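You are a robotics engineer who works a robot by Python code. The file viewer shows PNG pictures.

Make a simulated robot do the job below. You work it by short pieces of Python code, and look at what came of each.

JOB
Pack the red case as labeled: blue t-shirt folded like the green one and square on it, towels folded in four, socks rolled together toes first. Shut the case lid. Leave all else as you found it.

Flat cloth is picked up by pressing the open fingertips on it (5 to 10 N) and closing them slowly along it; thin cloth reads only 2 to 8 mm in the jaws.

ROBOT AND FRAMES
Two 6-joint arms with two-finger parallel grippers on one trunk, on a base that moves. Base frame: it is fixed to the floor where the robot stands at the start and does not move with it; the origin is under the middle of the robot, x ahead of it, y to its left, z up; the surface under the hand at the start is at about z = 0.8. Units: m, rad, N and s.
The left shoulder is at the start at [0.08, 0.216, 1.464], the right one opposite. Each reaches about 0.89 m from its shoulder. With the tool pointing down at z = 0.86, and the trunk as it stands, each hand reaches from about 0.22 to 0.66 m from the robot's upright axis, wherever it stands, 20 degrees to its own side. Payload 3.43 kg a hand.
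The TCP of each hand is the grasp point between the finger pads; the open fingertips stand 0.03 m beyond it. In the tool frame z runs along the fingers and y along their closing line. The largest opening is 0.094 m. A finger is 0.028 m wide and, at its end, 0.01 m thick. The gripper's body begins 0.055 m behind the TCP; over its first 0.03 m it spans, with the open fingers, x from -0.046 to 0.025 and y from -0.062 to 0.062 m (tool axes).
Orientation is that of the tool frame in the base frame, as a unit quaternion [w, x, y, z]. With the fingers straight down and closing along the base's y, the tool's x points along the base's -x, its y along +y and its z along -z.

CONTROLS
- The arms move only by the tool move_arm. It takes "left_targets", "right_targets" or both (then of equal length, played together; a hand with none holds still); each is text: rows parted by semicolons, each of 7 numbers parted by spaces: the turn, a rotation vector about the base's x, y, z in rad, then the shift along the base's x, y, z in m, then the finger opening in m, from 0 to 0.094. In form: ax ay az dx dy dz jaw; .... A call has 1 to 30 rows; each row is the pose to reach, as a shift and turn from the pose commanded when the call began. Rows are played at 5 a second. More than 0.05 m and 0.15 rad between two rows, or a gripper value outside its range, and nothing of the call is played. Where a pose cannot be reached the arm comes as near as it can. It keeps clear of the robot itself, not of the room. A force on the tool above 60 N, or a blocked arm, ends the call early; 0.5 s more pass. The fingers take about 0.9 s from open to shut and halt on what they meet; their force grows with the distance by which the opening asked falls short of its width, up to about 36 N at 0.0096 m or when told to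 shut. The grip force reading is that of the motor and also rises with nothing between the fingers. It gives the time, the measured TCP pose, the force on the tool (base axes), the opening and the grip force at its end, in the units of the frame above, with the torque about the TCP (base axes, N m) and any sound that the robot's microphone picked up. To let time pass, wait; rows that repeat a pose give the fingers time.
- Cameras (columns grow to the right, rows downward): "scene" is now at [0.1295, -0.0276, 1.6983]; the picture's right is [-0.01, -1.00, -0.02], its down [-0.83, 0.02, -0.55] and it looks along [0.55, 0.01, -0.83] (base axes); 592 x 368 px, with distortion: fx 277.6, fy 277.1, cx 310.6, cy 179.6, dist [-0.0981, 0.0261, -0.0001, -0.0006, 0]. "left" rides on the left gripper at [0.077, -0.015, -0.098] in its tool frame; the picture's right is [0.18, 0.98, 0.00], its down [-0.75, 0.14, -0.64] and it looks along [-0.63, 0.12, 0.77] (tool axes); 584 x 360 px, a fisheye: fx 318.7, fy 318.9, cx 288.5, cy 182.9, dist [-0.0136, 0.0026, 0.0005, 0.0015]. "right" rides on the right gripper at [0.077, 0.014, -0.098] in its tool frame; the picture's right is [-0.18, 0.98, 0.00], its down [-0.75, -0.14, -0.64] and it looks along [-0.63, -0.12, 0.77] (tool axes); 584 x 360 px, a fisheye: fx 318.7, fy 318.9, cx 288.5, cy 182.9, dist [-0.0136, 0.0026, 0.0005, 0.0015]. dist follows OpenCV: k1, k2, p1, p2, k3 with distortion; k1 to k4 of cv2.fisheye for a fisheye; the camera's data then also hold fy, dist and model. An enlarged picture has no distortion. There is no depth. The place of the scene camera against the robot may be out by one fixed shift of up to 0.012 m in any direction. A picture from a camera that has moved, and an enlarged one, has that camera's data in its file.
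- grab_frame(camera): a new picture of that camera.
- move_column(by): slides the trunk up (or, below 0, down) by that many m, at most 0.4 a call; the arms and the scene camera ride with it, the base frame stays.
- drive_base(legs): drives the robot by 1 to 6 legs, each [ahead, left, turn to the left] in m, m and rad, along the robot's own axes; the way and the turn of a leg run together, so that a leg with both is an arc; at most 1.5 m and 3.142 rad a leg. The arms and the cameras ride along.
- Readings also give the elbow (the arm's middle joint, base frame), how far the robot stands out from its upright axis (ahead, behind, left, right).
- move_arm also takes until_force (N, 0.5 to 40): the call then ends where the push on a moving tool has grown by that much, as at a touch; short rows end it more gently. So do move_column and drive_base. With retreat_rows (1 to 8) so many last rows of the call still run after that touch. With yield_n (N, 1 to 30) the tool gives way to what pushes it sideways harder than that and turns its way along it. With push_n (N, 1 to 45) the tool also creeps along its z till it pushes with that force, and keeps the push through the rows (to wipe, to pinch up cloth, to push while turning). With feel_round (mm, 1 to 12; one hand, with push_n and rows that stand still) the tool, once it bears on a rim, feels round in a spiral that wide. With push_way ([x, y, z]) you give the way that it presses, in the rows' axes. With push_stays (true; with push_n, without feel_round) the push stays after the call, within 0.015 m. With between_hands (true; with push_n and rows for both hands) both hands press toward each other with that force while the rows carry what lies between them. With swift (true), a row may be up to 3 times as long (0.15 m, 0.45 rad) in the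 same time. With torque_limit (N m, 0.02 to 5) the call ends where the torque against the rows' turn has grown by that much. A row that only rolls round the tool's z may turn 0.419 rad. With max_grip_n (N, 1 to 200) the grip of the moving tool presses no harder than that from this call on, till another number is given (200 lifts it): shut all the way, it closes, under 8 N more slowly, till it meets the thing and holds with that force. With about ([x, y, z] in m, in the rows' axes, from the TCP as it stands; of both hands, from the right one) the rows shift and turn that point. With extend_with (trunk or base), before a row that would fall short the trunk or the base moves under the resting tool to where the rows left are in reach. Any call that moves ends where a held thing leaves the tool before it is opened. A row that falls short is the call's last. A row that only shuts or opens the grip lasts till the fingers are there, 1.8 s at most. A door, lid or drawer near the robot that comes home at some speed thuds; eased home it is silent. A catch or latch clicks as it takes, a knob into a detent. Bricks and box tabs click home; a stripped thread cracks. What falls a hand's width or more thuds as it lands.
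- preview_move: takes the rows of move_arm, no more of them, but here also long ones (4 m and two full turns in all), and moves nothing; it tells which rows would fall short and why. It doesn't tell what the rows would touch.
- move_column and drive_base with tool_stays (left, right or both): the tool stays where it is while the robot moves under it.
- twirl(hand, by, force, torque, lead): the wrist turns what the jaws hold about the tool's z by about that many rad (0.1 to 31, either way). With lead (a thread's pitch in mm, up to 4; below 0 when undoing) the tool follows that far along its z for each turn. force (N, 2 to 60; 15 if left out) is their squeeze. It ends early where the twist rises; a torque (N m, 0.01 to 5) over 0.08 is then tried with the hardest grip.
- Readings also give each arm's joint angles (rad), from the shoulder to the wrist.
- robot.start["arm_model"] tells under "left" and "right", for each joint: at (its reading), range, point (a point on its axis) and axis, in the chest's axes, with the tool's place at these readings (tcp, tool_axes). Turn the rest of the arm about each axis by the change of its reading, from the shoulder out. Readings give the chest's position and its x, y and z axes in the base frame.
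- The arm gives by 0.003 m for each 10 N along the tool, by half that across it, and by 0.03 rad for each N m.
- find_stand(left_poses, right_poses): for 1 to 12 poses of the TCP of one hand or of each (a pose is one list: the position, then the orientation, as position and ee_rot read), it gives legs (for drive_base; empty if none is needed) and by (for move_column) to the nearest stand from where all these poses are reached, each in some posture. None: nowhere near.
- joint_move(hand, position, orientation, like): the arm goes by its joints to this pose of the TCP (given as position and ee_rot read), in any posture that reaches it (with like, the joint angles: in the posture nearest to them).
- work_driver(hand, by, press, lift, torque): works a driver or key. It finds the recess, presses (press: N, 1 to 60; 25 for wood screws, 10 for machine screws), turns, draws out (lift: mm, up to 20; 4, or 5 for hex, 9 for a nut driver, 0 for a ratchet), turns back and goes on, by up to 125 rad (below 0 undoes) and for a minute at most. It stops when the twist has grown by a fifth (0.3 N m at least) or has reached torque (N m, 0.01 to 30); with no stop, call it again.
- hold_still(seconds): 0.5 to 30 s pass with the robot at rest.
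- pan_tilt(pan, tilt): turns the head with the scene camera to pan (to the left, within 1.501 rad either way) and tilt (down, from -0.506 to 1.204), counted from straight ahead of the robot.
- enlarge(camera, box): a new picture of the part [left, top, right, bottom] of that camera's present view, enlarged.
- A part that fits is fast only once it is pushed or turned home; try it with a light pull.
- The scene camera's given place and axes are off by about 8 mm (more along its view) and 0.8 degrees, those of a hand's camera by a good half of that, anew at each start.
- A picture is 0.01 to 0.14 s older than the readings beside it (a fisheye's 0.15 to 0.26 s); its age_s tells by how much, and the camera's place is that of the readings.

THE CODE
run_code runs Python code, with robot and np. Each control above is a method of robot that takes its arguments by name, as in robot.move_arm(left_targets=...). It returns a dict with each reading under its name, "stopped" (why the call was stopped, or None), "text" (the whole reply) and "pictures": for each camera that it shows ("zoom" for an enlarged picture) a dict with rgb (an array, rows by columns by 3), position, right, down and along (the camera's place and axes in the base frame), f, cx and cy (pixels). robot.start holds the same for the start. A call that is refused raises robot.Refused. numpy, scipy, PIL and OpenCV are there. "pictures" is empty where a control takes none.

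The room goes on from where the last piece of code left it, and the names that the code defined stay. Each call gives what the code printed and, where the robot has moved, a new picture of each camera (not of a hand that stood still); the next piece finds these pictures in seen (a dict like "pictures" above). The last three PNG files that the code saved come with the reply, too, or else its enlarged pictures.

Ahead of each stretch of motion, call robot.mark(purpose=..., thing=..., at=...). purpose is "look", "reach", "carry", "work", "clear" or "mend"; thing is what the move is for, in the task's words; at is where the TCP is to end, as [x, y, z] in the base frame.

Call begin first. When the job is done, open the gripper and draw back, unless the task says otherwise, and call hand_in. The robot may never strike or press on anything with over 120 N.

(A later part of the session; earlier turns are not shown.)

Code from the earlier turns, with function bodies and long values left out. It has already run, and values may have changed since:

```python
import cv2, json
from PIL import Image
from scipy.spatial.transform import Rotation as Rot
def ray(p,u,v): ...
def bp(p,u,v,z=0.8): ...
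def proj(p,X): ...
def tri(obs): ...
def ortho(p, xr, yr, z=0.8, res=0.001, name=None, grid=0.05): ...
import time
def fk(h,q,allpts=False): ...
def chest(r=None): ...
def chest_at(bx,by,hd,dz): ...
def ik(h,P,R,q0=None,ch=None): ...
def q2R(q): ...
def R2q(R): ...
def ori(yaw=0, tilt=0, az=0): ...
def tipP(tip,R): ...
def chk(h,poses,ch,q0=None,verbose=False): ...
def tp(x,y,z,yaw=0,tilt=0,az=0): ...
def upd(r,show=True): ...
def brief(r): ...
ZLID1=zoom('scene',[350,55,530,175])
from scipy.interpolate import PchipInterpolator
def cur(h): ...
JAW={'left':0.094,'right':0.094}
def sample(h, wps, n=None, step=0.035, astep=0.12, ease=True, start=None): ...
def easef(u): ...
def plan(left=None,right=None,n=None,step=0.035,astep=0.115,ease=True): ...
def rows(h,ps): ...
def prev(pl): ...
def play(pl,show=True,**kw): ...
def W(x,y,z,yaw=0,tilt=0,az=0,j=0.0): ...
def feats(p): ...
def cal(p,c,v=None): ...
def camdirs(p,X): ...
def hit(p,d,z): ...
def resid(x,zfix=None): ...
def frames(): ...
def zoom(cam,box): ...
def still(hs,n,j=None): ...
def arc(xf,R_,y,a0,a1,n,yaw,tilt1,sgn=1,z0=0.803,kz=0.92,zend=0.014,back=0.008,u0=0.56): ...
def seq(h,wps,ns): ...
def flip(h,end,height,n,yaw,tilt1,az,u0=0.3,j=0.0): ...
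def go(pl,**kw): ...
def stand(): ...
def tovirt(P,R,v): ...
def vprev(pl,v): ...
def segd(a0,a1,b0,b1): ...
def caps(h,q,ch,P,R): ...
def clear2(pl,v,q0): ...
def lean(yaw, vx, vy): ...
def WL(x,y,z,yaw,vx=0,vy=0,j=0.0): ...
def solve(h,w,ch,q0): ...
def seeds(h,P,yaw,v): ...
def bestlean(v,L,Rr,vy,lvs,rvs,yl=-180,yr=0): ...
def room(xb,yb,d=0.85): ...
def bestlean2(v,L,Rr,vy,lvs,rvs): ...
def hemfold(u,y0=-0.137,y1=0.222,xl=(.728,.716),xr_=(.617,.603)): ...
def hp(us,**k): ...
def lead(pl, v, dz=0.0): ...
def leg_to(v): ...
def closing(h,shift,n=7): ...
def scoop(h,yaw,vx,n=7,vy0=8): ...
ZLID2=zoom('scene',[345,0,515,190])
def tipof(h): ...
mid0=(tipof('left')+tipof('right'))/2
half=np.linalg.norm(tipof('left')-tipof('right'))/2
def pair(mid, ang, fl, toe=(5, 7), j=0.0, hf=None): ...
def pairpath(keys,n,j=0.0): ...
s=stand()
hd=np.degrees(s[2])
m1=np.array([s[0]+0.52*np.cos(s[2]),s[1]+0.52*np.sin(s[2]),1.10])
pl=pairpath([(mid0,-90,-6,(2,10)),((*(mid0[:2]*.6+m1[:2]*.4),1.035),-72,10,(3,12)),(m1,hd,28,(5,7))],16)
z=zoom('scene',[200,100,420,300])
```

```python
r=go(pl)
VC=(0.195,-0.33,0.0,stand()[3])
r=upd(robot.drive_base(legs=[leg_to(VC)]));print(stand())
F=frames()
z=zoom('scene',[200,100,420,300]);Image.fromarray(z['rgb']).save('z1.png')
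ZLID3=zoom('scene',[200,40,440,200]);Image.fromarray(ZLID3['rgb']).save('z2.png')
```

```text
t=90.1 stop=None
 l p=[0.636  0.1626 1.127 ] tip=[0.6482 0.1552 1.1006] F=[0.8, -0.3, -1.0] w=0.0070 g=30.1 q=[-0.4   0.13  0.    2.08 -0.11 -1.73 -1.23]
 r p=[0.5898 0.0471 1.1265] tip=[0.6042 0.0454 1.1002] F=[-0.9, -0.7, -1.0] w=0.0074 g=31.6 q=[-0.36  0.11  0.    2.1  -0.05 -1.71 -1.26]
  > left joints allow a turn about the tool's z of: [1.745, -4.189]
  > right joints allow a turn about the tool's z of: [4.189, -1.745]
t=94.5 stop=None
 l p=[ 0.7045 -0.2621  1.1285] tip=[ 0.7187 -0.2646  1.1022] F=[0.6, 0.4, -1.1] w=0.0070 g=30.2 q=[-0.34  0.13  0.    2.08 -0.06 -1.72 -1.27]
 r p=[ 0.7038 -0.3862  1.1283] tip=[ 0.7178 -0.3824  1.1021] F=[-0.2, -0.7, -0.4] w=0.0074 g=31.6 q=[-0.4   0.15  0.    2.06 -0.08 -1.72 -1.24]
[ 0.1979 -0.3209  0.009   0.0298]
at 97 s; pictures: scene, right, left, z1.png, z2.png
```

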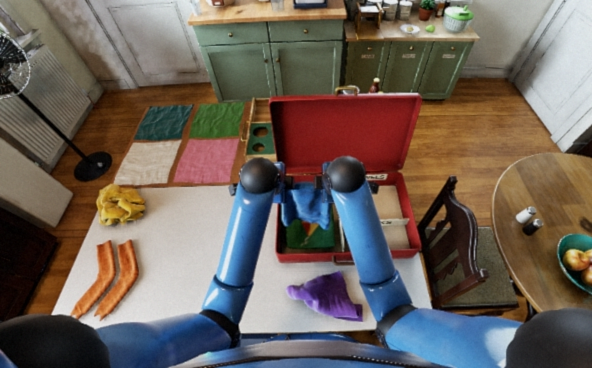

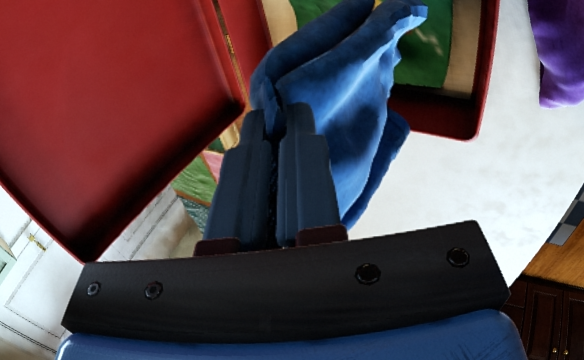

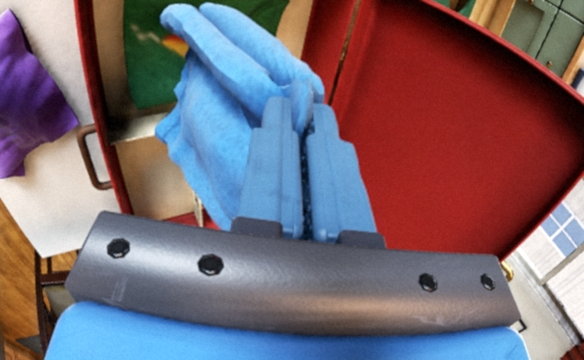

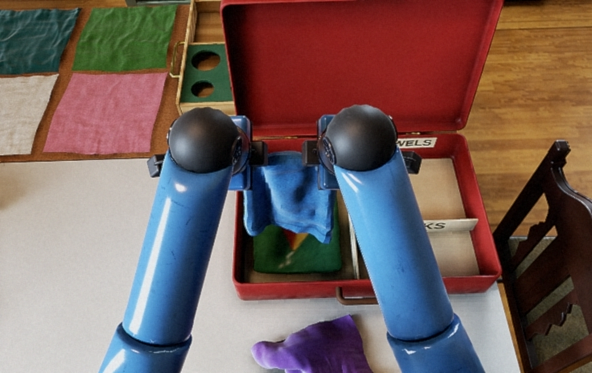

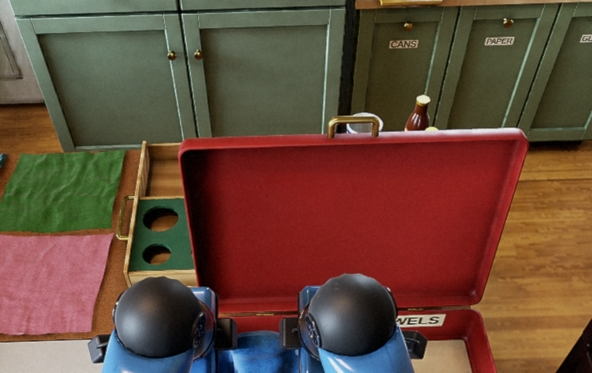

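```python
ZL1c=cal(ZLID1,'scene')
print('handle L',tri([(ZLID3,333,120),(ZLID2,268,18),(ZL1c,287,57)]))
print('handle R',tri([(ZLID3,377,120),(ZLID2,296,15),(ZL1c,345,56)]))
print('lid TL',tri([(ZLID3,183,152),(ZLID2,162,65),(ZL1c,79,100)]))
print('lid TR',tri([(ZLID3,526,141),(ZLID2,388,17),(ZL1c,540,84)]))
print('lid BR',tri([(ZLID3,477,302),(ZLID2,332,173),(ZL1c,408,307)]))
za=zoom('left',[120,0,340,230]);zb=zoom('right',[230,0,450,230]);zc=zoom('scene',[270,170,350,262])
for z,n in [(za,'z1'),(zb,'z2'),(zc,'z3')]: Image.fromarray(z['rgb']).save(n+'.png')
```

```text
handle L (array([ 0.9958, -0.4238,  1.224 ]), [0.0004986061701236695, 0.001235772161719804, 0.0009064125020414582])
handle R (array([ 0.9978, -0.4837,  1.2205]), [8.942178201914091e-05, 0.0003318252269090697, 0.00033983022538140874])
lid TL (array([ 0.9797, -0.2181,  1.1909]), [0.0017208358307959826, 0.0017215884298224153, 0.0011233767908069214])
lid TR (array([ 0.9816, -0.6883,  1.1931]), [0.0006896585534115549, 0.000845250319360398, 0.0012873549882423607])
lid BR (array([ 0.9388, -0.6885,  0.8894]), [0.0013165770757686476, 0.0013990659561311626, 0.002456555919704672])
at 97 s; pictures: z1.png, z2.png, z3.png
```

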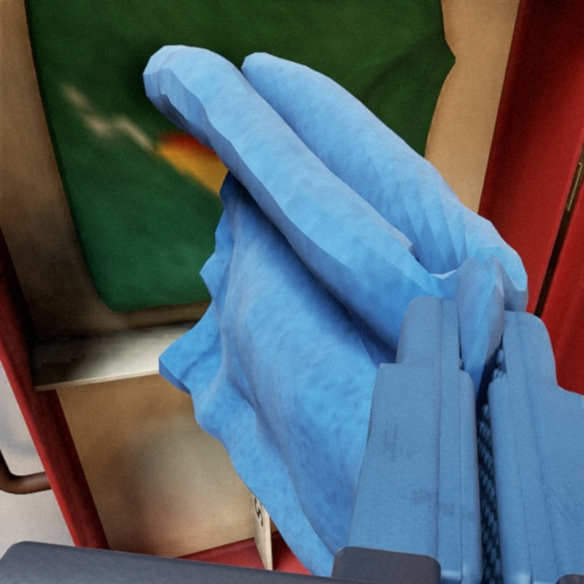

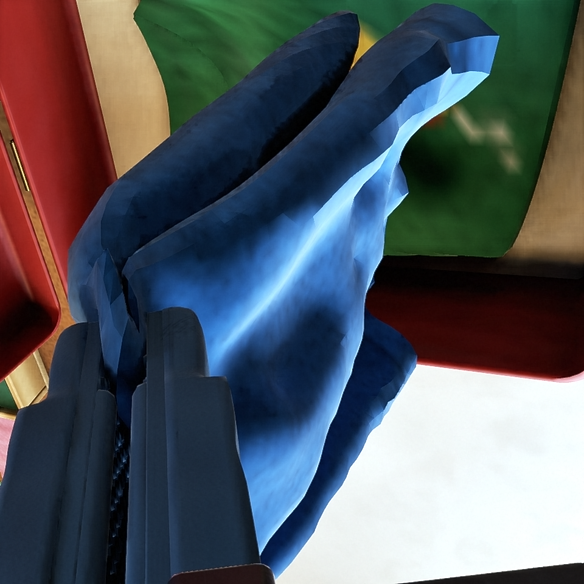

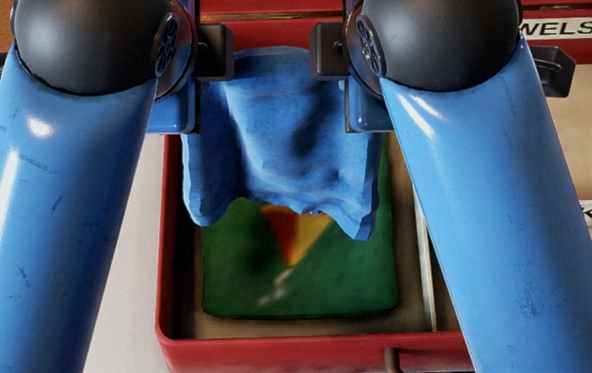

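```python
print('hem R',tri([(za,160,368),(zb,496,45),(zc,365,239)]))
print('hem L',tri([(za,148,75),(zb,416,360),(zc,202,226)]))
print('hem mid',tri([(za,202,270),(zb,407,195),(zc,312,215)]))
for z in [0.92,0.93,0.94]: print(z,'shoulder L',bp(za,247,60,z),'shoulder R',bp(zb,352,15,z))
Fl=F['left'];Fr=F['right']
_=ortho(Fl,(0.58,0.96),(-0.48,-0.18),z=0.816,res=0.0006,name='o1.png',grid=0.02)
_=ortho(Fr,(0.58,0.96),(-0.48,-0.18),z=0.816,res=0.0006,name='o2.png',grid=0.02)
```

```text
hem R (array([ 0.6724, -0.3864,  0.9257]), [0.0013308677529225267, 0.0016084233939395371, 0.0016921264609274676])
hem L (array([ 0.6825, -0.2581,  0.9341]), [0.0016740027367182569, 0.001183905308016433, 0.0006341749740712844])
hem mid (array([ 0.6949, -0.3391,  0.9274]), [0.0038258259055747234, 0.004678822215977333, 0.007214305071364994])
0.92 shoulder L [ 0.7214 -0.2555  0.92  ] shoulder R [ 0.7208 -0.3952  0.92  ]
0.93 shoulder L [ 0.7188 -0.2528  0.93  ] shoulder R [ 0.7181 -0.3979  0.93  ]
0.94 shoulder L [ 0.7162 -0.2501  0.94  ] shoulder R [ 0.7154 -0.4006  0.94  ]
at 97 s; pictures: o1.png, o2.png
```

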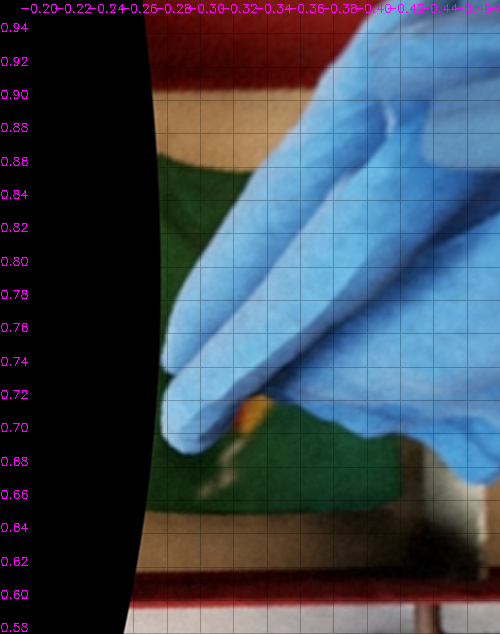

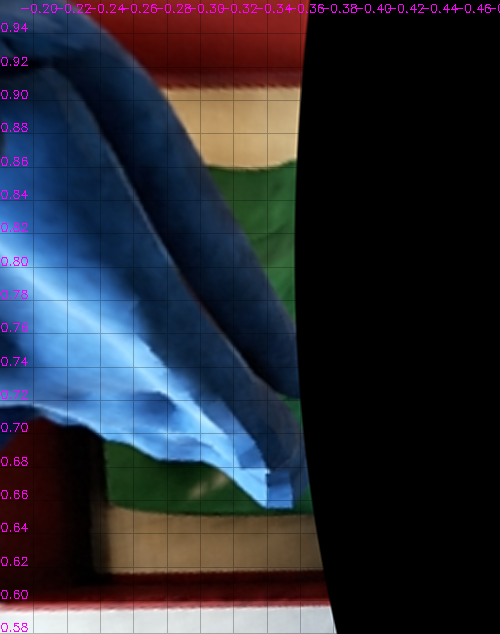

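```python
mid0=(tipof('left')+tipof('right'))/2
pl=pairpath([(mid0,0.5,28,(5,7)),((0.85,-0.329,1.085),0.5,32,(5,7)),((0.893,-0.328,1.012),0.5,34,(5,7))],12)
r=go(pl)
za=zoom('left',[120,0,340,230]);zb=zoom('right',[230,0,450,230]);zc=zoom('scene',[265,150,355,262])
for z,n in [(za,'z1'),(zb,'z2'),(zc,'z3')]: Image.fromarray(z['rgb']).save(n+'.png')
```

```text
t=100.3 stop=None
 l p=[ 0.8785 -0.2629  1.0359] tip=[ 0.8953 -0.2654  1.0111] F=[1.8, -0.3, -1.4] w=0.0070 g=29.9 q=[-0.25  0.45  0.    1.27 -0.04 -1.13 -1.33]
 r p=[ 0.879  -0.3875  1.0362] tip=[ 0.8957 -0.3837  1.0116] F=[-0.4, -2.1, 0.4] w=0.0074 g=31.2 q=[-0.27  0.46  0.    1.26 -0.04 -1.13 -1.34]
  > left joints allow a turn about the tool's z of: [1.571, -4.189]
  > right joints allow a turn about the tool's z of: [4.363, -1.571]
at 101 s; pictures: scene, right, left, z1.png, z2.png, z3.png
```

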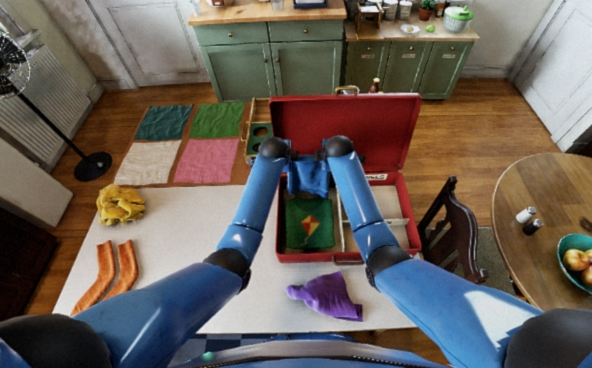

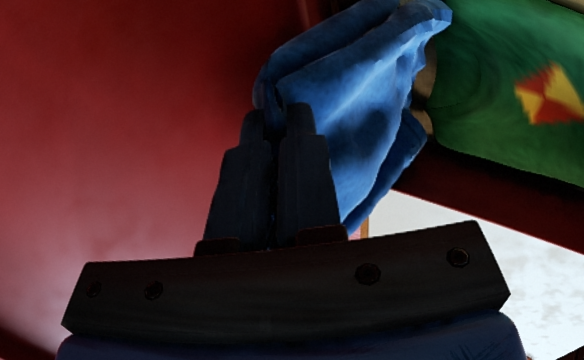

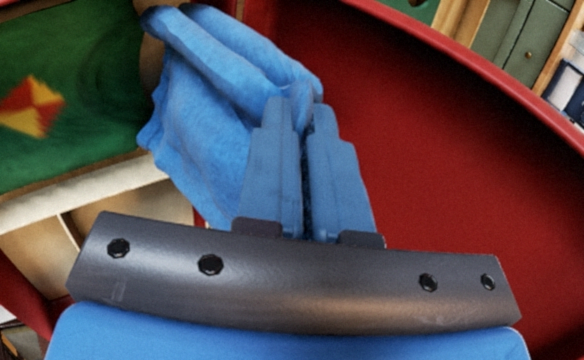

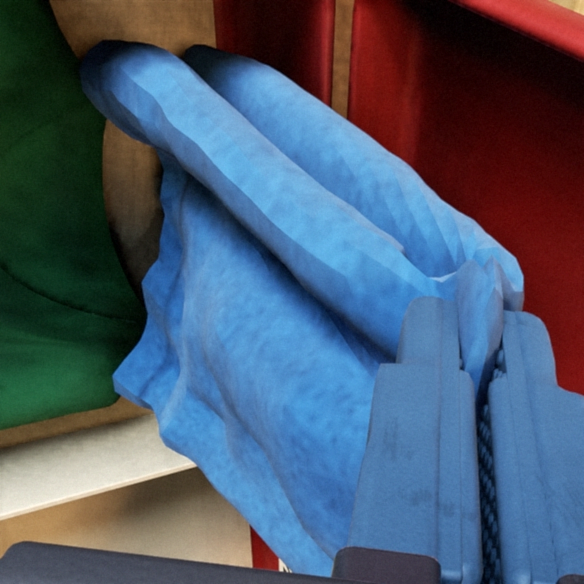

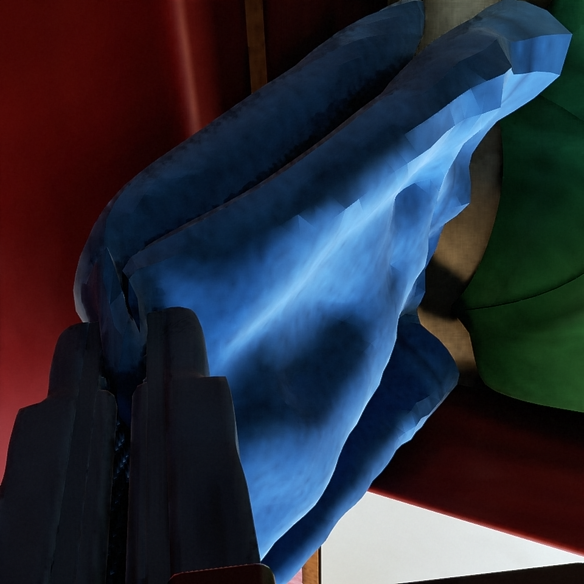

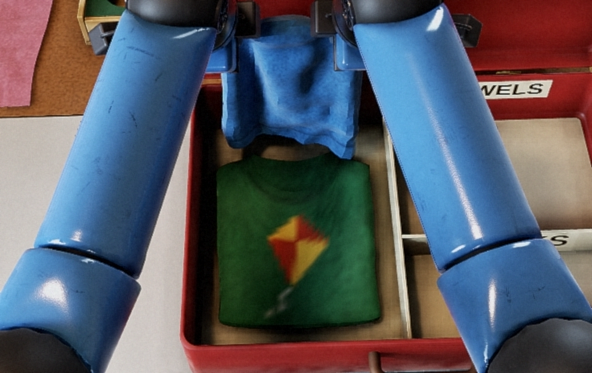

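```python
mid0=(tipof('left')+tipof('right'))/2
keys=[(mid0,0.5,34,(5,7)),((0.878,-0.329,0.992),0.5,34,(5,7)),((0.835,-0.330,0.980),0.5,33,(5,7)),((0.785,-0.331,0.952),0.5,31,(5,7)),((0.742,-0.332,0.912),0.5,27,(5,7)),((0.712,-0.332,0.878),0.5,22,(5,7)),((0.698,-0.332,0.856),0.5,19,(5,7))]
pl=pairpath(keys,16)
r=go(pl)
F=frames()
zc=zoom('scene',[265,160,355,272]);Image.fromarray(zc['rgb']).save('z3.png')
_=ortho(F['left'],(0.58,0.96),(-0.48,-0.18),z=0.835,res=0.0006,name='o1.png',grid=0.02)
_=ortho(zc,(0.58,0.96),(-0.48,-0.18),z=0.835,res=0.0006,name='o2.png',grid=0.02)
```

```text
t=105.0 stop=None
 l p=[ 0.6875 -0.2704  0.8846] tip=[ 0.6972 -0.273   0.8563] F=[0.0, 1.0, -0.3] w=0.0070 g=29.3 q=[-0.37  0.07  0.    1.41 -0.02 -1.14 -1.21]
 r p=[ 0.6895 -0.3948  0.8844] tip=[ 0.6992 -0.3912  0.8563] F=[0.0, -0.8, 1.3] w=0.0074 g=30.7 q=[-0.35  0.07  0.    1.42 -0.01 -1.15 -1.24]
  > left joints allow a turn about the tool's z of: [1.745, -4.014]
  > right joints allow a turn about the tool's z of: [4.189, -1.571]
at 105 s; pictures: scene, right, left, z3.png, o1.png, o2.png
```

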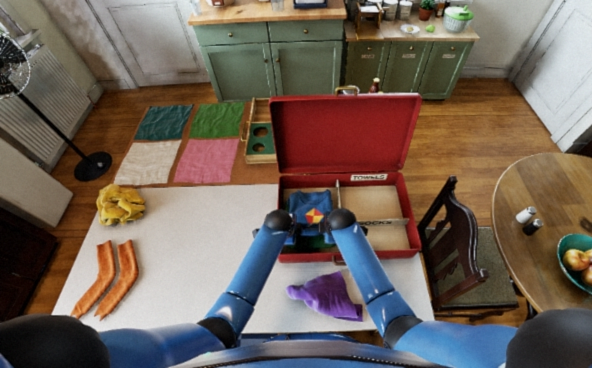

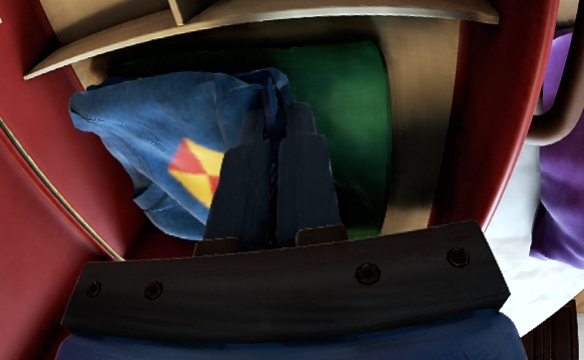

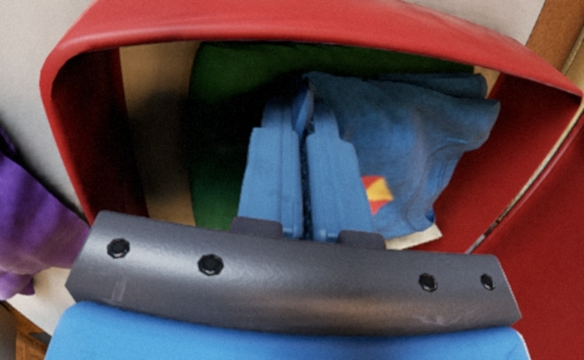

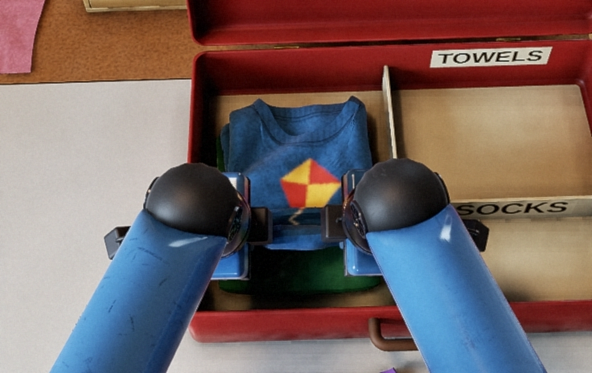

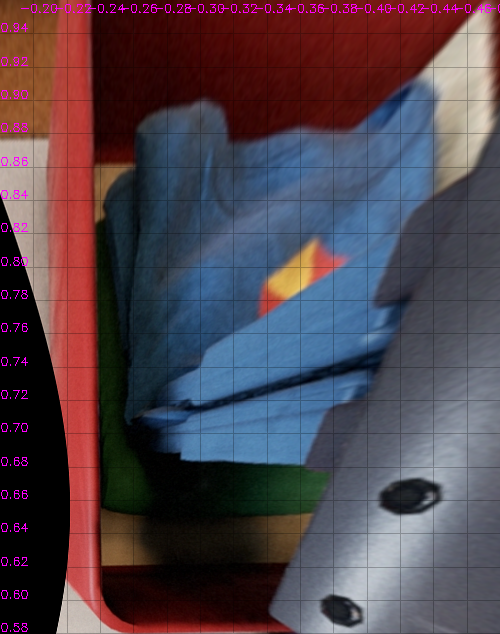

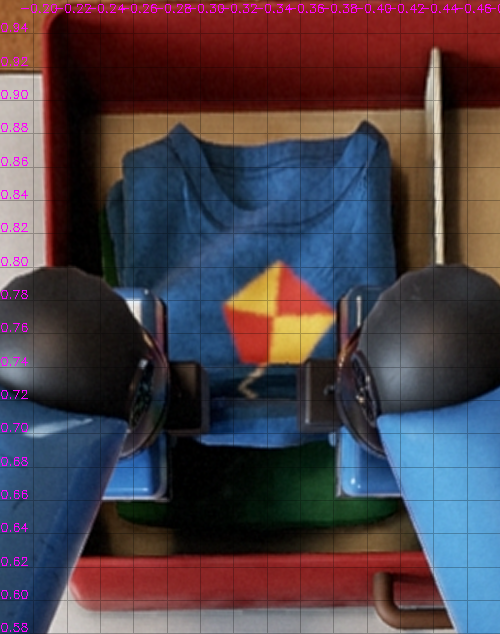

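```python
def pseq(keys,ns):
    ws=[pair(*k[:4],j=k[4]) for k in keys];return {h:seq(h,[w[h] for w in ws],ns) for h in ['left','right']}
pl=pseq([((0.687,-0.332,0.848),0.5,17,(5,7),0.0),((0.682,-0.332,0.850),0.5,13,(4,5),0.026),((0.667,-0.332,0.853),0.5,6,(4,5),0.026),((0.652,-0.332,0.875),0.5,6,(4,5),0.026),((0.63,-0.332,0.95),0.5,10,(4,5),0.026)],[2,3,2,2,3])
r=go(pl)
F=frames()
zc=zoom('scene',[265,160,355,272]);Image.fromarray(zc['rgb']).save('z3.png')
_=ortho(F['left'],(0.58,0.96),(-0.48,-0.18),z=0.835,res=0.0006,name='o1.png',grid=0.02)
_=ortho(zc,(0.58,0.96),(-0.48,-0.18),z=0.835,res=0.0006,name='o2.png',grid=0.02)
```

```text
t=108.0 stop=None
 l p=[ 0.6235 -0.2704  0.9787] tip=[ 0.6287 -0.2723  0.9492] F=[1.3, 0.2, 0.2] w=0.0263 g=0.1 q=[-0.41 -0.02  0.    1.84  0.01 -1.64 -1.16]
 r p=[ 0.6246 -0.3943  0.9788] tip=[ 0.6295 -0.3914  0.9493] F=[0.1, -0.1, 0.2] w=0.0263 g=0.1 q=[-0.4  -0.01  0.    1.84  0.01 -1.65 -1.18]
  > left joints allow a turn about the tool's z of: [1.745, -4.014]
  > right joints allow a turn about the tool's z of: [4.189, -1.745]
at 108 s; pictures: scene, right, left, z3.png, o1.png, o2.png
```

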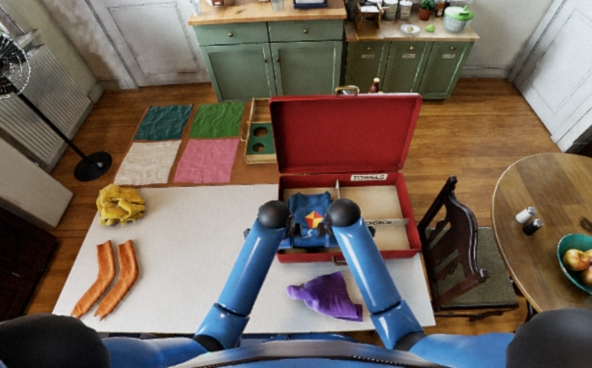

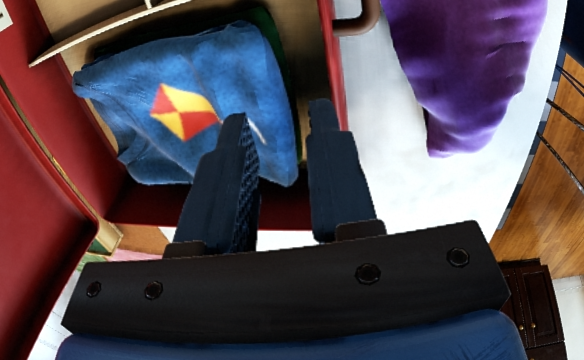

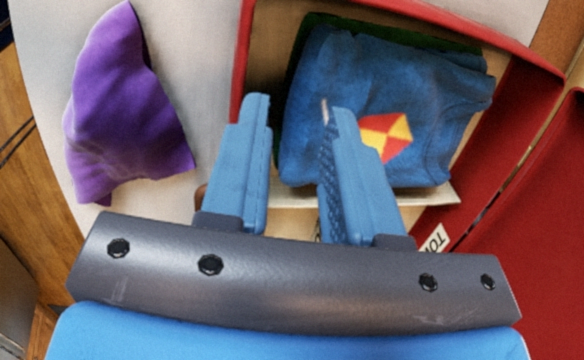

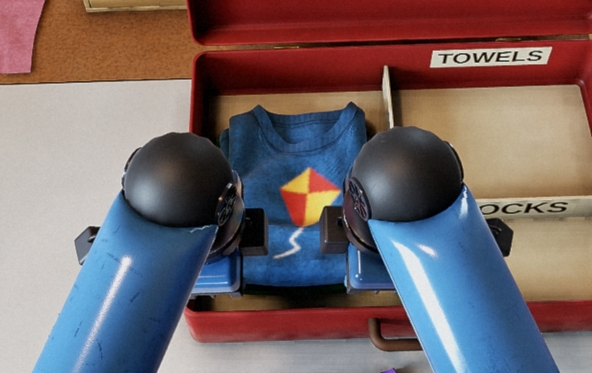

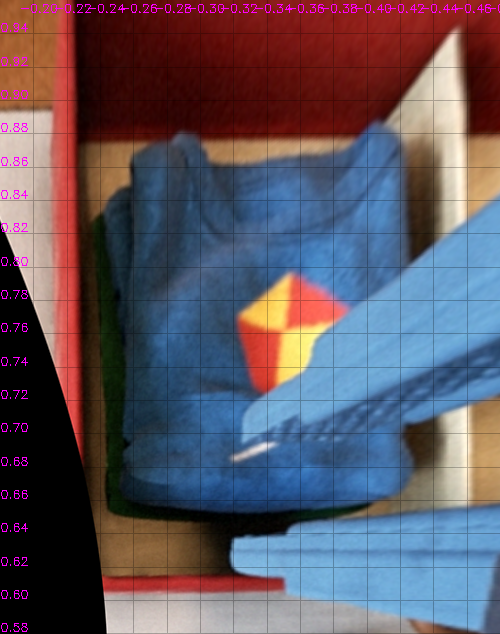

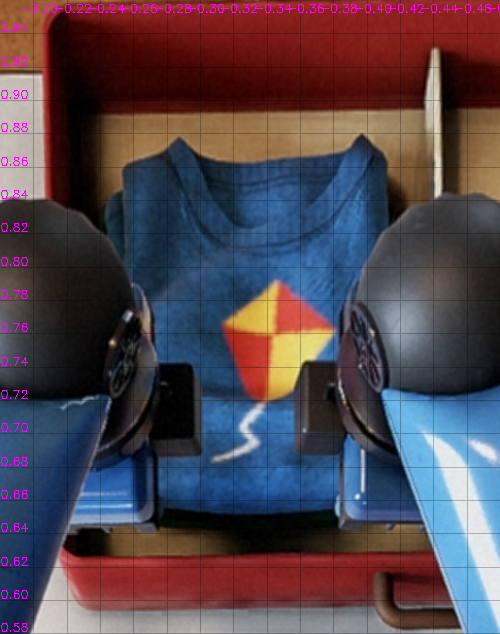

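```python
za=zoom('left',[260,0,510,210]);zb=zoom('right',[60,0,310,210])
Image.fromarray(za['rgb']).save('z1.png');Image.fromarray(zb['rgb']).save('z2.png')
ZPa=zoom('left',[20,0,230,215]);ZPb=zoom('right',[360,0,570,170]);ZPc=zoom('scene',[275,262,375,330])
Image.fromarray(np.hstack([cv2.resize(z['rgb'],(int(z['rgb'].shape[1]*584/z['rgb'].shape[0]),584)) for z in (ZPa,ZPb,ZPc)])).save('z3.png')
print([z['rgb'].shape for z in (za,zb,ZPa,ZPb,ZPc)])
```

```text
[(584, 584, 3), (584, 584, 3), (584, 584, 3), (584, 584, 3), (373, 592, 3)]
at 108 s; pictures: z1.png, z2.png
```

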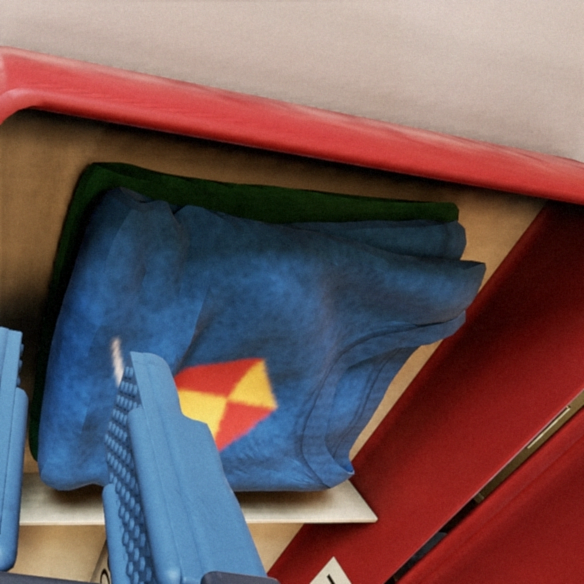

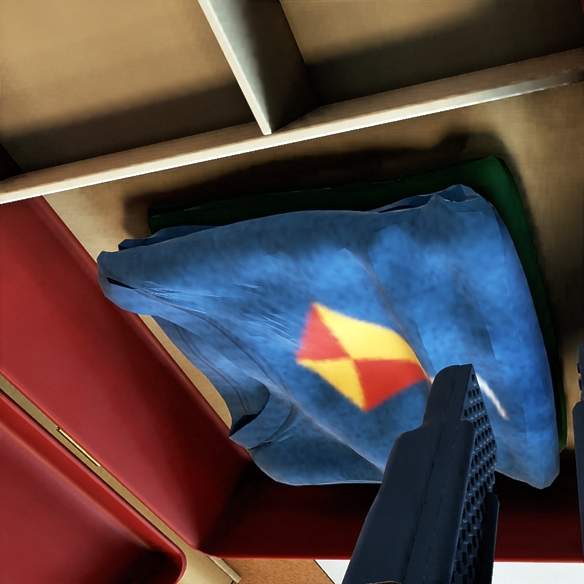

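```python
for n,a,b,c in [('kite mid',(227,398),(351,358),(308,194)),('kite top',(277,406),(296,360),(309,168)),('neck R',(352,474),(99,258),(351,102)),('neck L',(465,316),(231,435),(259,105)),('tail',(116,340),(506,416),(276,257)),('shoulder L',(485,264),(272,481),(230,118))]:
    print(n,tri([(za,*a),(zb,*b),(zc,*c)]))
for i,z in enumerate((ZPa,ZPb,ZPc)): Image.fromarray(z['rgb']).save('p%d.png'%i)
```

```text
kite mid (array([ 0.7547, -0.3441,  0.8445]), [0.0009159139408423435, 0.000714199692387452, 0.001548012560515775])
kite top (array([ 0.7865, -0.3459,  0.8461]), [0.0010988419126534061, 0.0006594064058461318, 0.0016399218797633827])
neck R (array([ 0.8796, -0.4018,  0.8354]), [0.004850083691060916, 0.00526971550494257, 0.004754617186608688])
neck L (array([ 0.8774, -0.2869,  0.836 ]), [0.0014409627455382959, 0.0007515276918385836, 0.0018406263309497836])
tail (array([ 0.676 , -0.3093,  0.8554]), [0.0017365089033510384, 0.0011317256403668994, 0.0015919521754564066])
shoulder L (array([ 0.8532, -0.2559,  0.8487]), [0.0017702869235419465, 0.0038931559661029348, 0.002317137849321265])
at 108 s; pictures: p0.png, p1.png, p2.png
```

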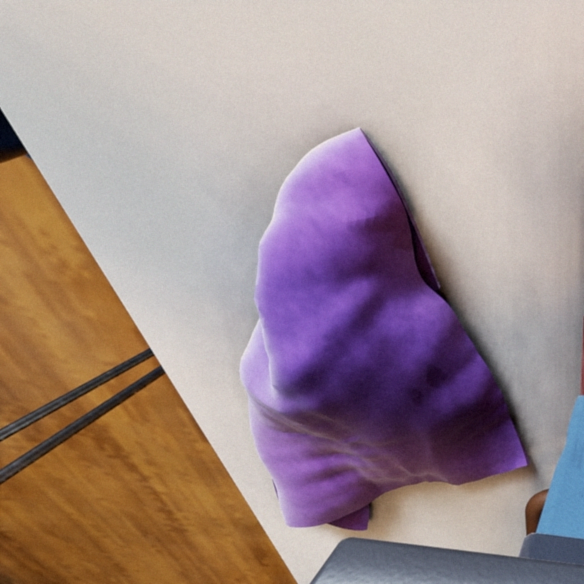

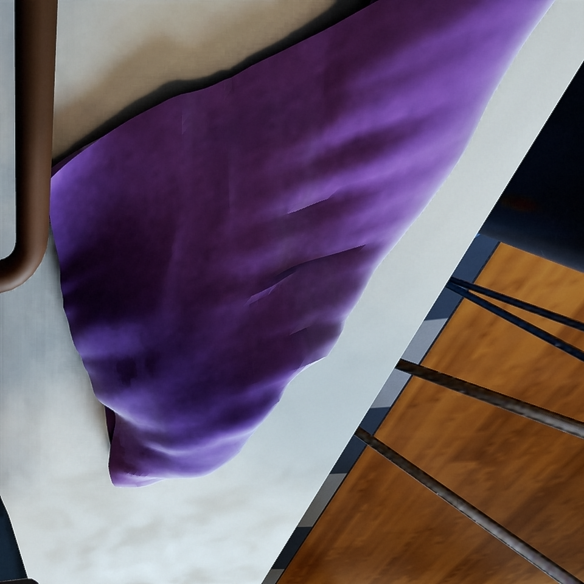

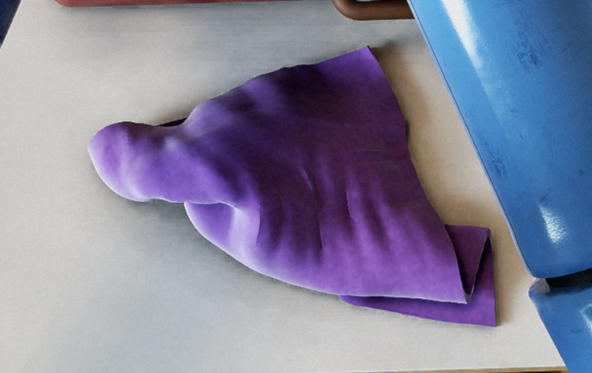

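```python
print('corner far',tri([(ZPa,527,466),(ZPc,370,47)]))
print('corner left',tri([(ZPa,360,128),(ZPc,95,135)]))
print('corner right upper',tri([(ZPa,288,526),(ZPc,467,302)]))
print('dimple',tri([(ZPa,272,393),(ZPc,250,207)]))
# height from silhouettes: top point seen by left camera and scene
for uv in [(262,245),(256,290),(270,388),(241,370)]:
    d=ray(ZPa,*uv);o=ZPa['position']
    pts=[o+d*(z-o[2])/d[2] for z in (0.83,0.85,0.87)]
    print(uv,[np.round(p,3) for p in pts],np.round(proj(ZPc,pts)))
```

```text
corner far (array([ 0.5743, -0.4304,  0.8079]), [0.0012026148028915441, 0.001202614802891378])
corner left (array([ 0.5175, -0.2514,  0.8131]), [0.003362800686932109, 0.0033628006869321843])
corner right upper (array([ 0.4239, -0.4763,  0.8222]), [0.0023337088907103617, 0.002333708890710384])
dimple (array([ 0.4681, -0.35  ,  0.8525]), [0.0004812551612501648, 0.0004812551612501806])
(262, 245) [array([ 0.475, -0.292,  0.83 ]), array([ 0.485, -0.284,  0.85 ]), array([ 0.495, -0.275,  0.87 ])] [[152. 205.]
 [136. 180.]
 [120. 154.]]
(256, 290) [array([ 0.466, -0.312,  0.83 ]), array([ 0.477, -0.302,  0.85 ]), array([ 0.487, -0.292,  0.87 ])] [[186. 220.]
 [167. 194.]
 [148. 167.]]
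(270, 388) [array([ 0.455, -0.363,  0.83 ]), array([ 0.466, -0.349,  0.85 ]), array([ 0.478, -0.334,  0.87 ])] [[273. 240.]
 [247. 212.]
 [221. 183.]]
(241, 370) [array([ 0.446, -0.354,  0.83 ]), array([ 0.458, -0.34 ,  0.85 ]), array([ 0.471, -0.326,  0.87 ])] [[257. 257.]
 [232. 227.]
 [208. 197.]]
at 108 s; pictures: none, as the robot has not moved
```

```python
robot.mark(purpose='reach',thing='purple cloth: feel whether it is a towel',at=[0.482,-0.35,0.875])
pl=plan(left=[W(.58,-.10,.96,-60,j=.036)],right=[W(.52,-.36,.93,60,j=.02),W(.482,-.350,.868,45,j=.015)])
r=go(pl)
Pb0=zoom('scene',[275,262,375,330])
r=go({'right':seq('right',[W(.482,-.350,.838,45,j=.015)],[6])},until_force=5)
Pb1=zoom('scene',[275,262,375,330])
z=zoom('right',[100,0,480,260]);Image.fromarray(z['rgb']).save('z1.png')
```

```text
t=110.1 stop=None
 l p=[ 0.5796 -0.1001  0.9903] tip=[ 0.5797 -0.1002  0.9603] F=[0.3, 0.6, -0.7] w=0.0340 g=0.1 q=[ 0.06 -0.11  0.    1.97  0.02 -1.87 -1.11]
 r p=[ 0.4818 -0.3494  0.8979] tip=[ 0.4817 -0.3497  0.8679] F=[0.4, -0.2, -0.1] w=0.0163 g=0.0 q=[-0.76 -0.17  0.    1.75 -0.01 -1.61 -0.02]
  > left joints allow a turn about the tool's z of: [1.92, -4.014]
  > right joints allow a turn about the tool's z of: [2.967, -2.967]
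t=111.8 stop=None
 l p=[ 0.5798 -0.1004  0.9905] tip=[ 0.58   -0.1005  0.9605] F=[0.7, 0.2, -0.1] w=0.0340 g=0.1 q=[ 0.06 -0.11  0.    1.97  0.02 -1.87 -1.11]
 r p=[ 0.4822 -0.3498  0.8685] tip=[ 0.4823 -0.3497  0.8385] F=[-0.5, -0.9, 2.4] w=0.0155 g=0.1 q=[-0.76 -0.17  0.    1.66 -0.   -1.5  -0.02]
  > right joints allow a turn about the tool's z of: [2.967, -2.967]
at 112 s; pictures: scene, right, left, z1.png
```

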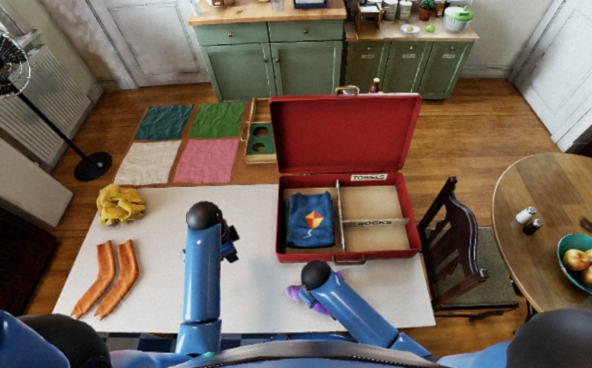

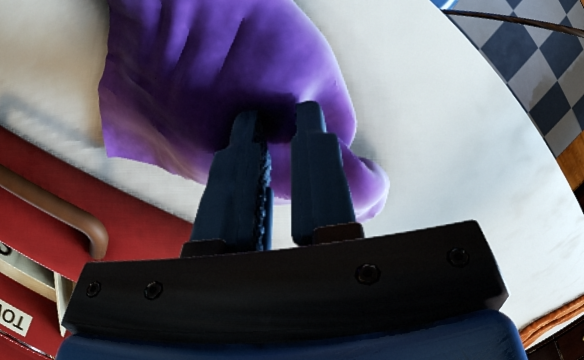

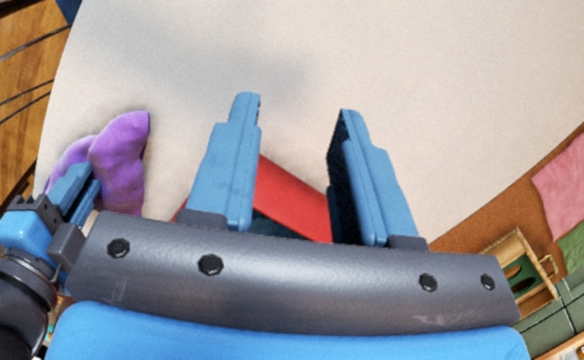

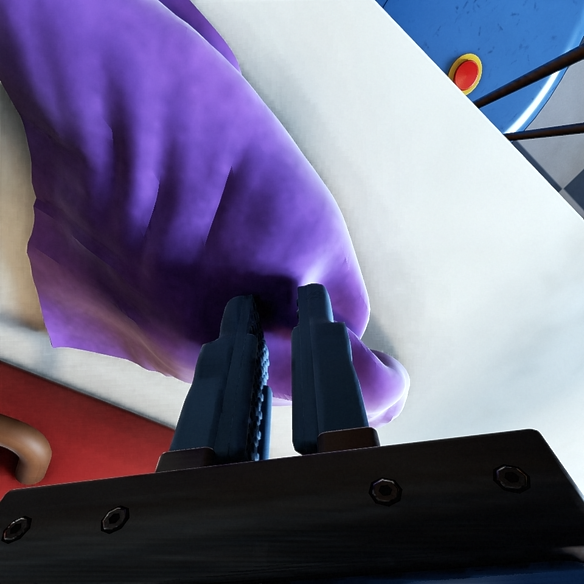

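```python
Image.fromarray(np.vstack([Pb0['rgb'],Pb1['rgb']])).save('z1.png')
z=zoom('left',[20,90,190,240]);Image.fromarray(z['rgb']).save('z2.png');ZPd=z
z=zoom('right',[190,50,400,200]);Image.fromarray(z['rgb']).save('z3.png')
t=time.time();r=upd(robot.hold_still(seconds=1));print(r['right_mean force'],time.time()-t)
```

```text
t=112.8 stop=None
 l p=[ 0.5798 -0.1004  0.9905] tip=[ 0.58   -0.1005  0.9605] F=[0.8, 0.0, -0.2] w=0.0340 g=0.2 q=[ 0.06 -0.11  0.    1.97  0.02 -1.87 -1.11]
 r p=[ 0.482  -0.35    0.8685] tip=[ 0.4821 -0.3499  0.8385] F=[-0.5, -0.8, 2.4] w=0.0155 g=0.0 q=[-0.76 -0.17  0.    1.66 -0.   -1.5  -0.02]
[-0.44, -0.83, 2.4] 2.6749026775360107
at 113 s; pictures: scene, z1.png, z2.png, z3.png
```

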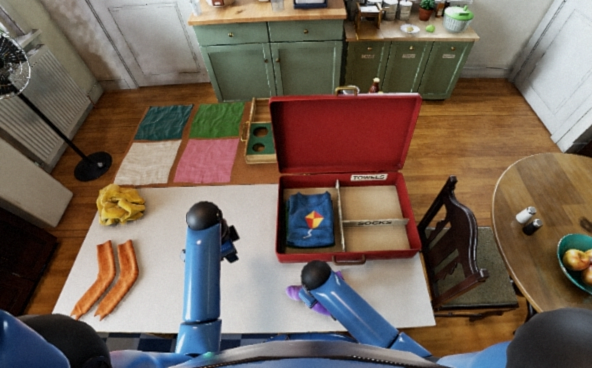

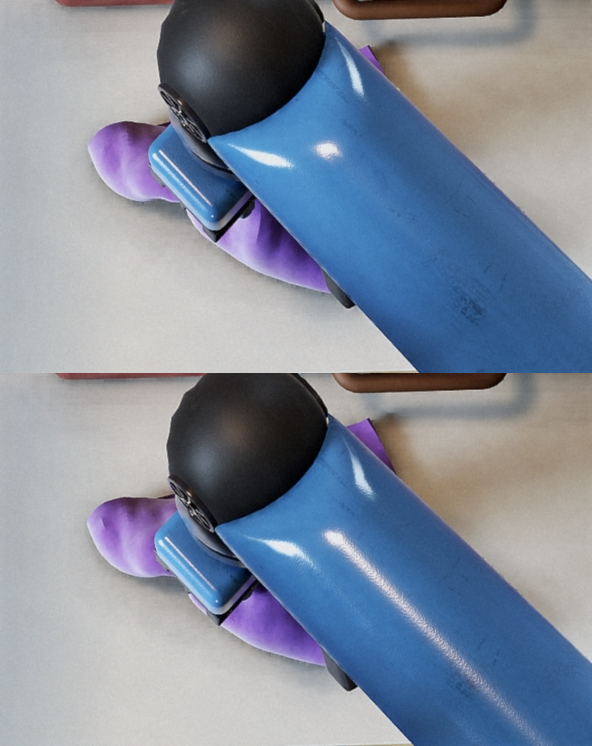

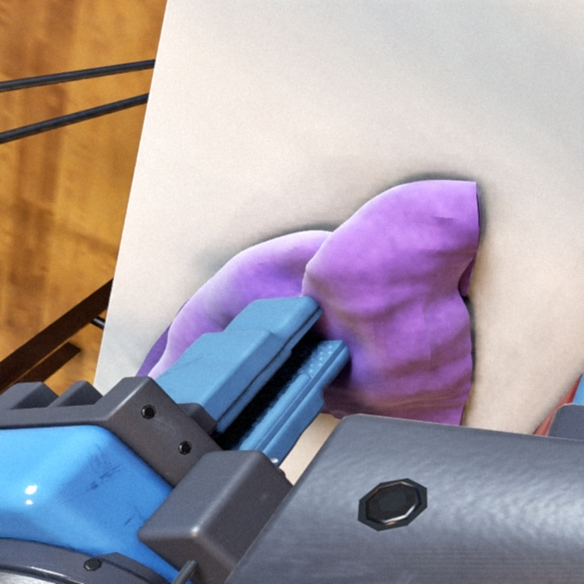

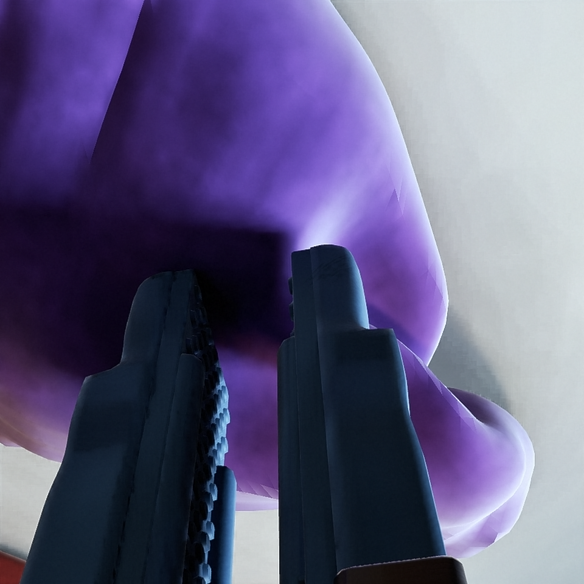

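```python
print('dimple now',tri([(ZPd,303,292),(z,303,238)]))
robot.mark(purpose='clear',thing='purple cloth',at=[0.50,-0.50,0.98])
t=time.time()
r=go(plan(right=[W(.482,-.352,.89,45,j=.02),W(.50,-.52,.96,20,j=.036)]));print(time.time()-t)
Pb2=zoom('scene',[275,262,375,330])
Image.fromarray(np.vstack([ZPc['rgb'],Pb2['rgb']])).save('z1.png')
z=zoom('left',[20,90,190,240]);Image.fromarray(z['rgb']).save('z2.png')
```

```text
dimple now (array([ 0.4707, -0.3469,  0.8202]), [0.0018163280862652149, 0.0018163280862652379])
t=115.2 stop=None
 l p=[ 0.5798 -0.1004  0.9905] tip=[ 0.58   -0.1005  0.9605] F=[0.9, 0.0, -0.1] w=0.0340 g=0.0 q=[ 0.06 -0.11  0.    1.97  0.02 -1.87 -1.11]
 r p=[ 0.5006 -0.52    0.9897] tip=[ 0.5006 -0.5199  0.9597] F=[-1.0, 0.1, -0.1] w=0.0344 g=0.1 q=[-0.13 -0.33  0.    2.18 -0.01 -1.86 -0.21]
  > right joints allow a turn about the tool's z of: [3.142, -2.618]
3.1485555171966553
at 115 s; pictures: scene, right, z1.png, z2.png
```

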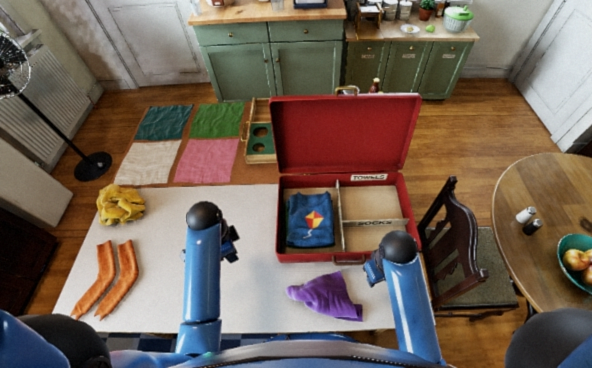

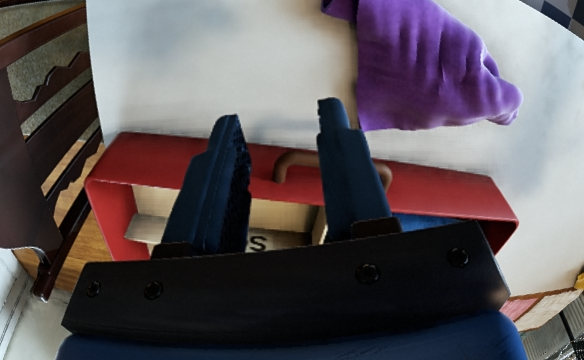

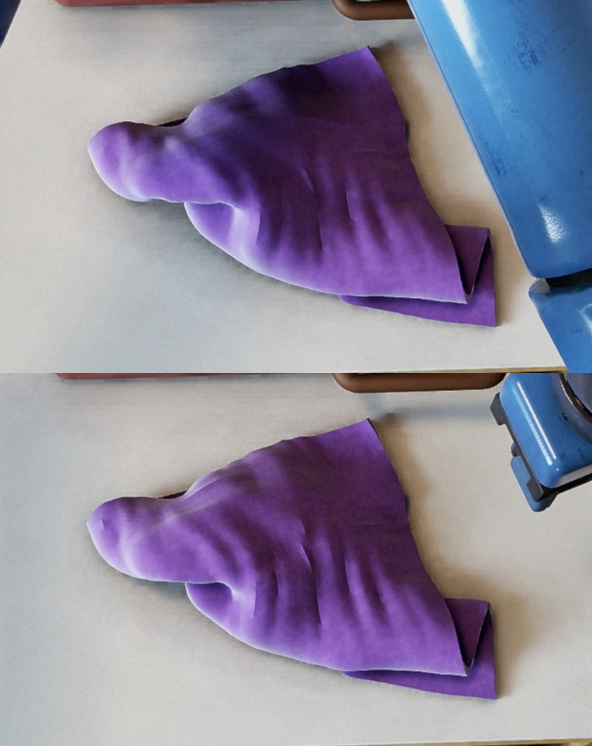

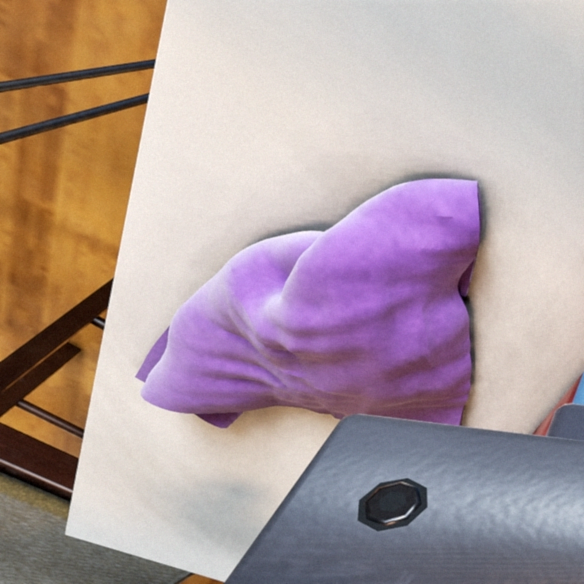

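```python
robot.mark(purpose='look',thing='towels',at=[0.66,0.43,1.05])
r=upd(robot.drive_base(legs=[leg_to((0.13,0.26,0.0))]),False);print(stand())
r=go(plan(left=[W(.68,.43,1.03,0,25,0,.094)]))
F=frames()
```

```text
[ 0.1418  0.2631 -0.007   0.0341]
t=122.4 stop=None
 l p=[0.6662 0.4305 1.058 ] tip=[0.6789 0.4305 1.0308] F=[0.5, 0.6, -0.2] w=0.0940 g=0.1 q=[-0.12  0.06  0.    1.95 -0.05 -1.58  0.11]
 r p=[0.4367 0.0571 0.9893] tip=[0.4366 0.0571 0.9593] F=[-0.3, 0.4, 1.1] w=0.0344 g=0.0 q=[-0.06 -0.36  0.    2.19  0.   -1.83 -0.28]
  > left joints allow a turn about the tool's z of: [2.967, -2.793]
at 122 s; pictures: scene, right, left
```

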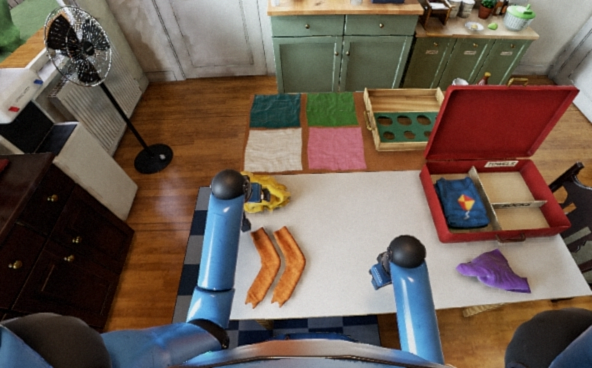

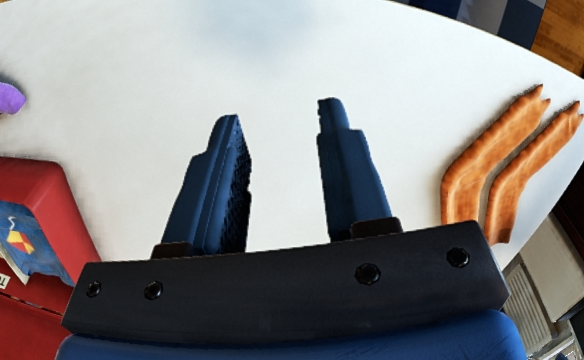

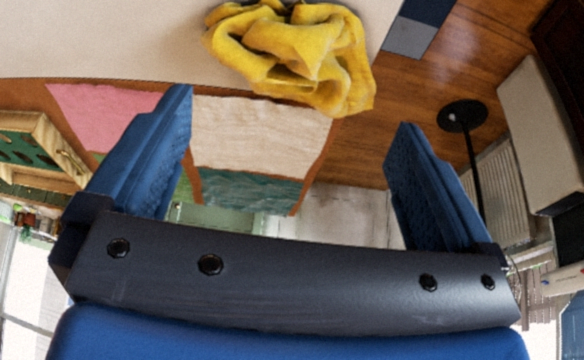

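```python
ZY2=zoom('left',[190,0,390,130]);Image.fromarray(ZY2['rgb'][::-1,::-1]).save('z1.png')
z=zoom('left',[185,120,315,225]);Image.fromarray(z['rgb'][::-1,::-1]).save('z2.png')
z=zoom('scene',[350,60,500,160]);Image.fromarray(z['rgb']).save('z3.png');ZCR=z
```

```text
at 122 s; pictures: z1.png, z2.png, z3.png
```

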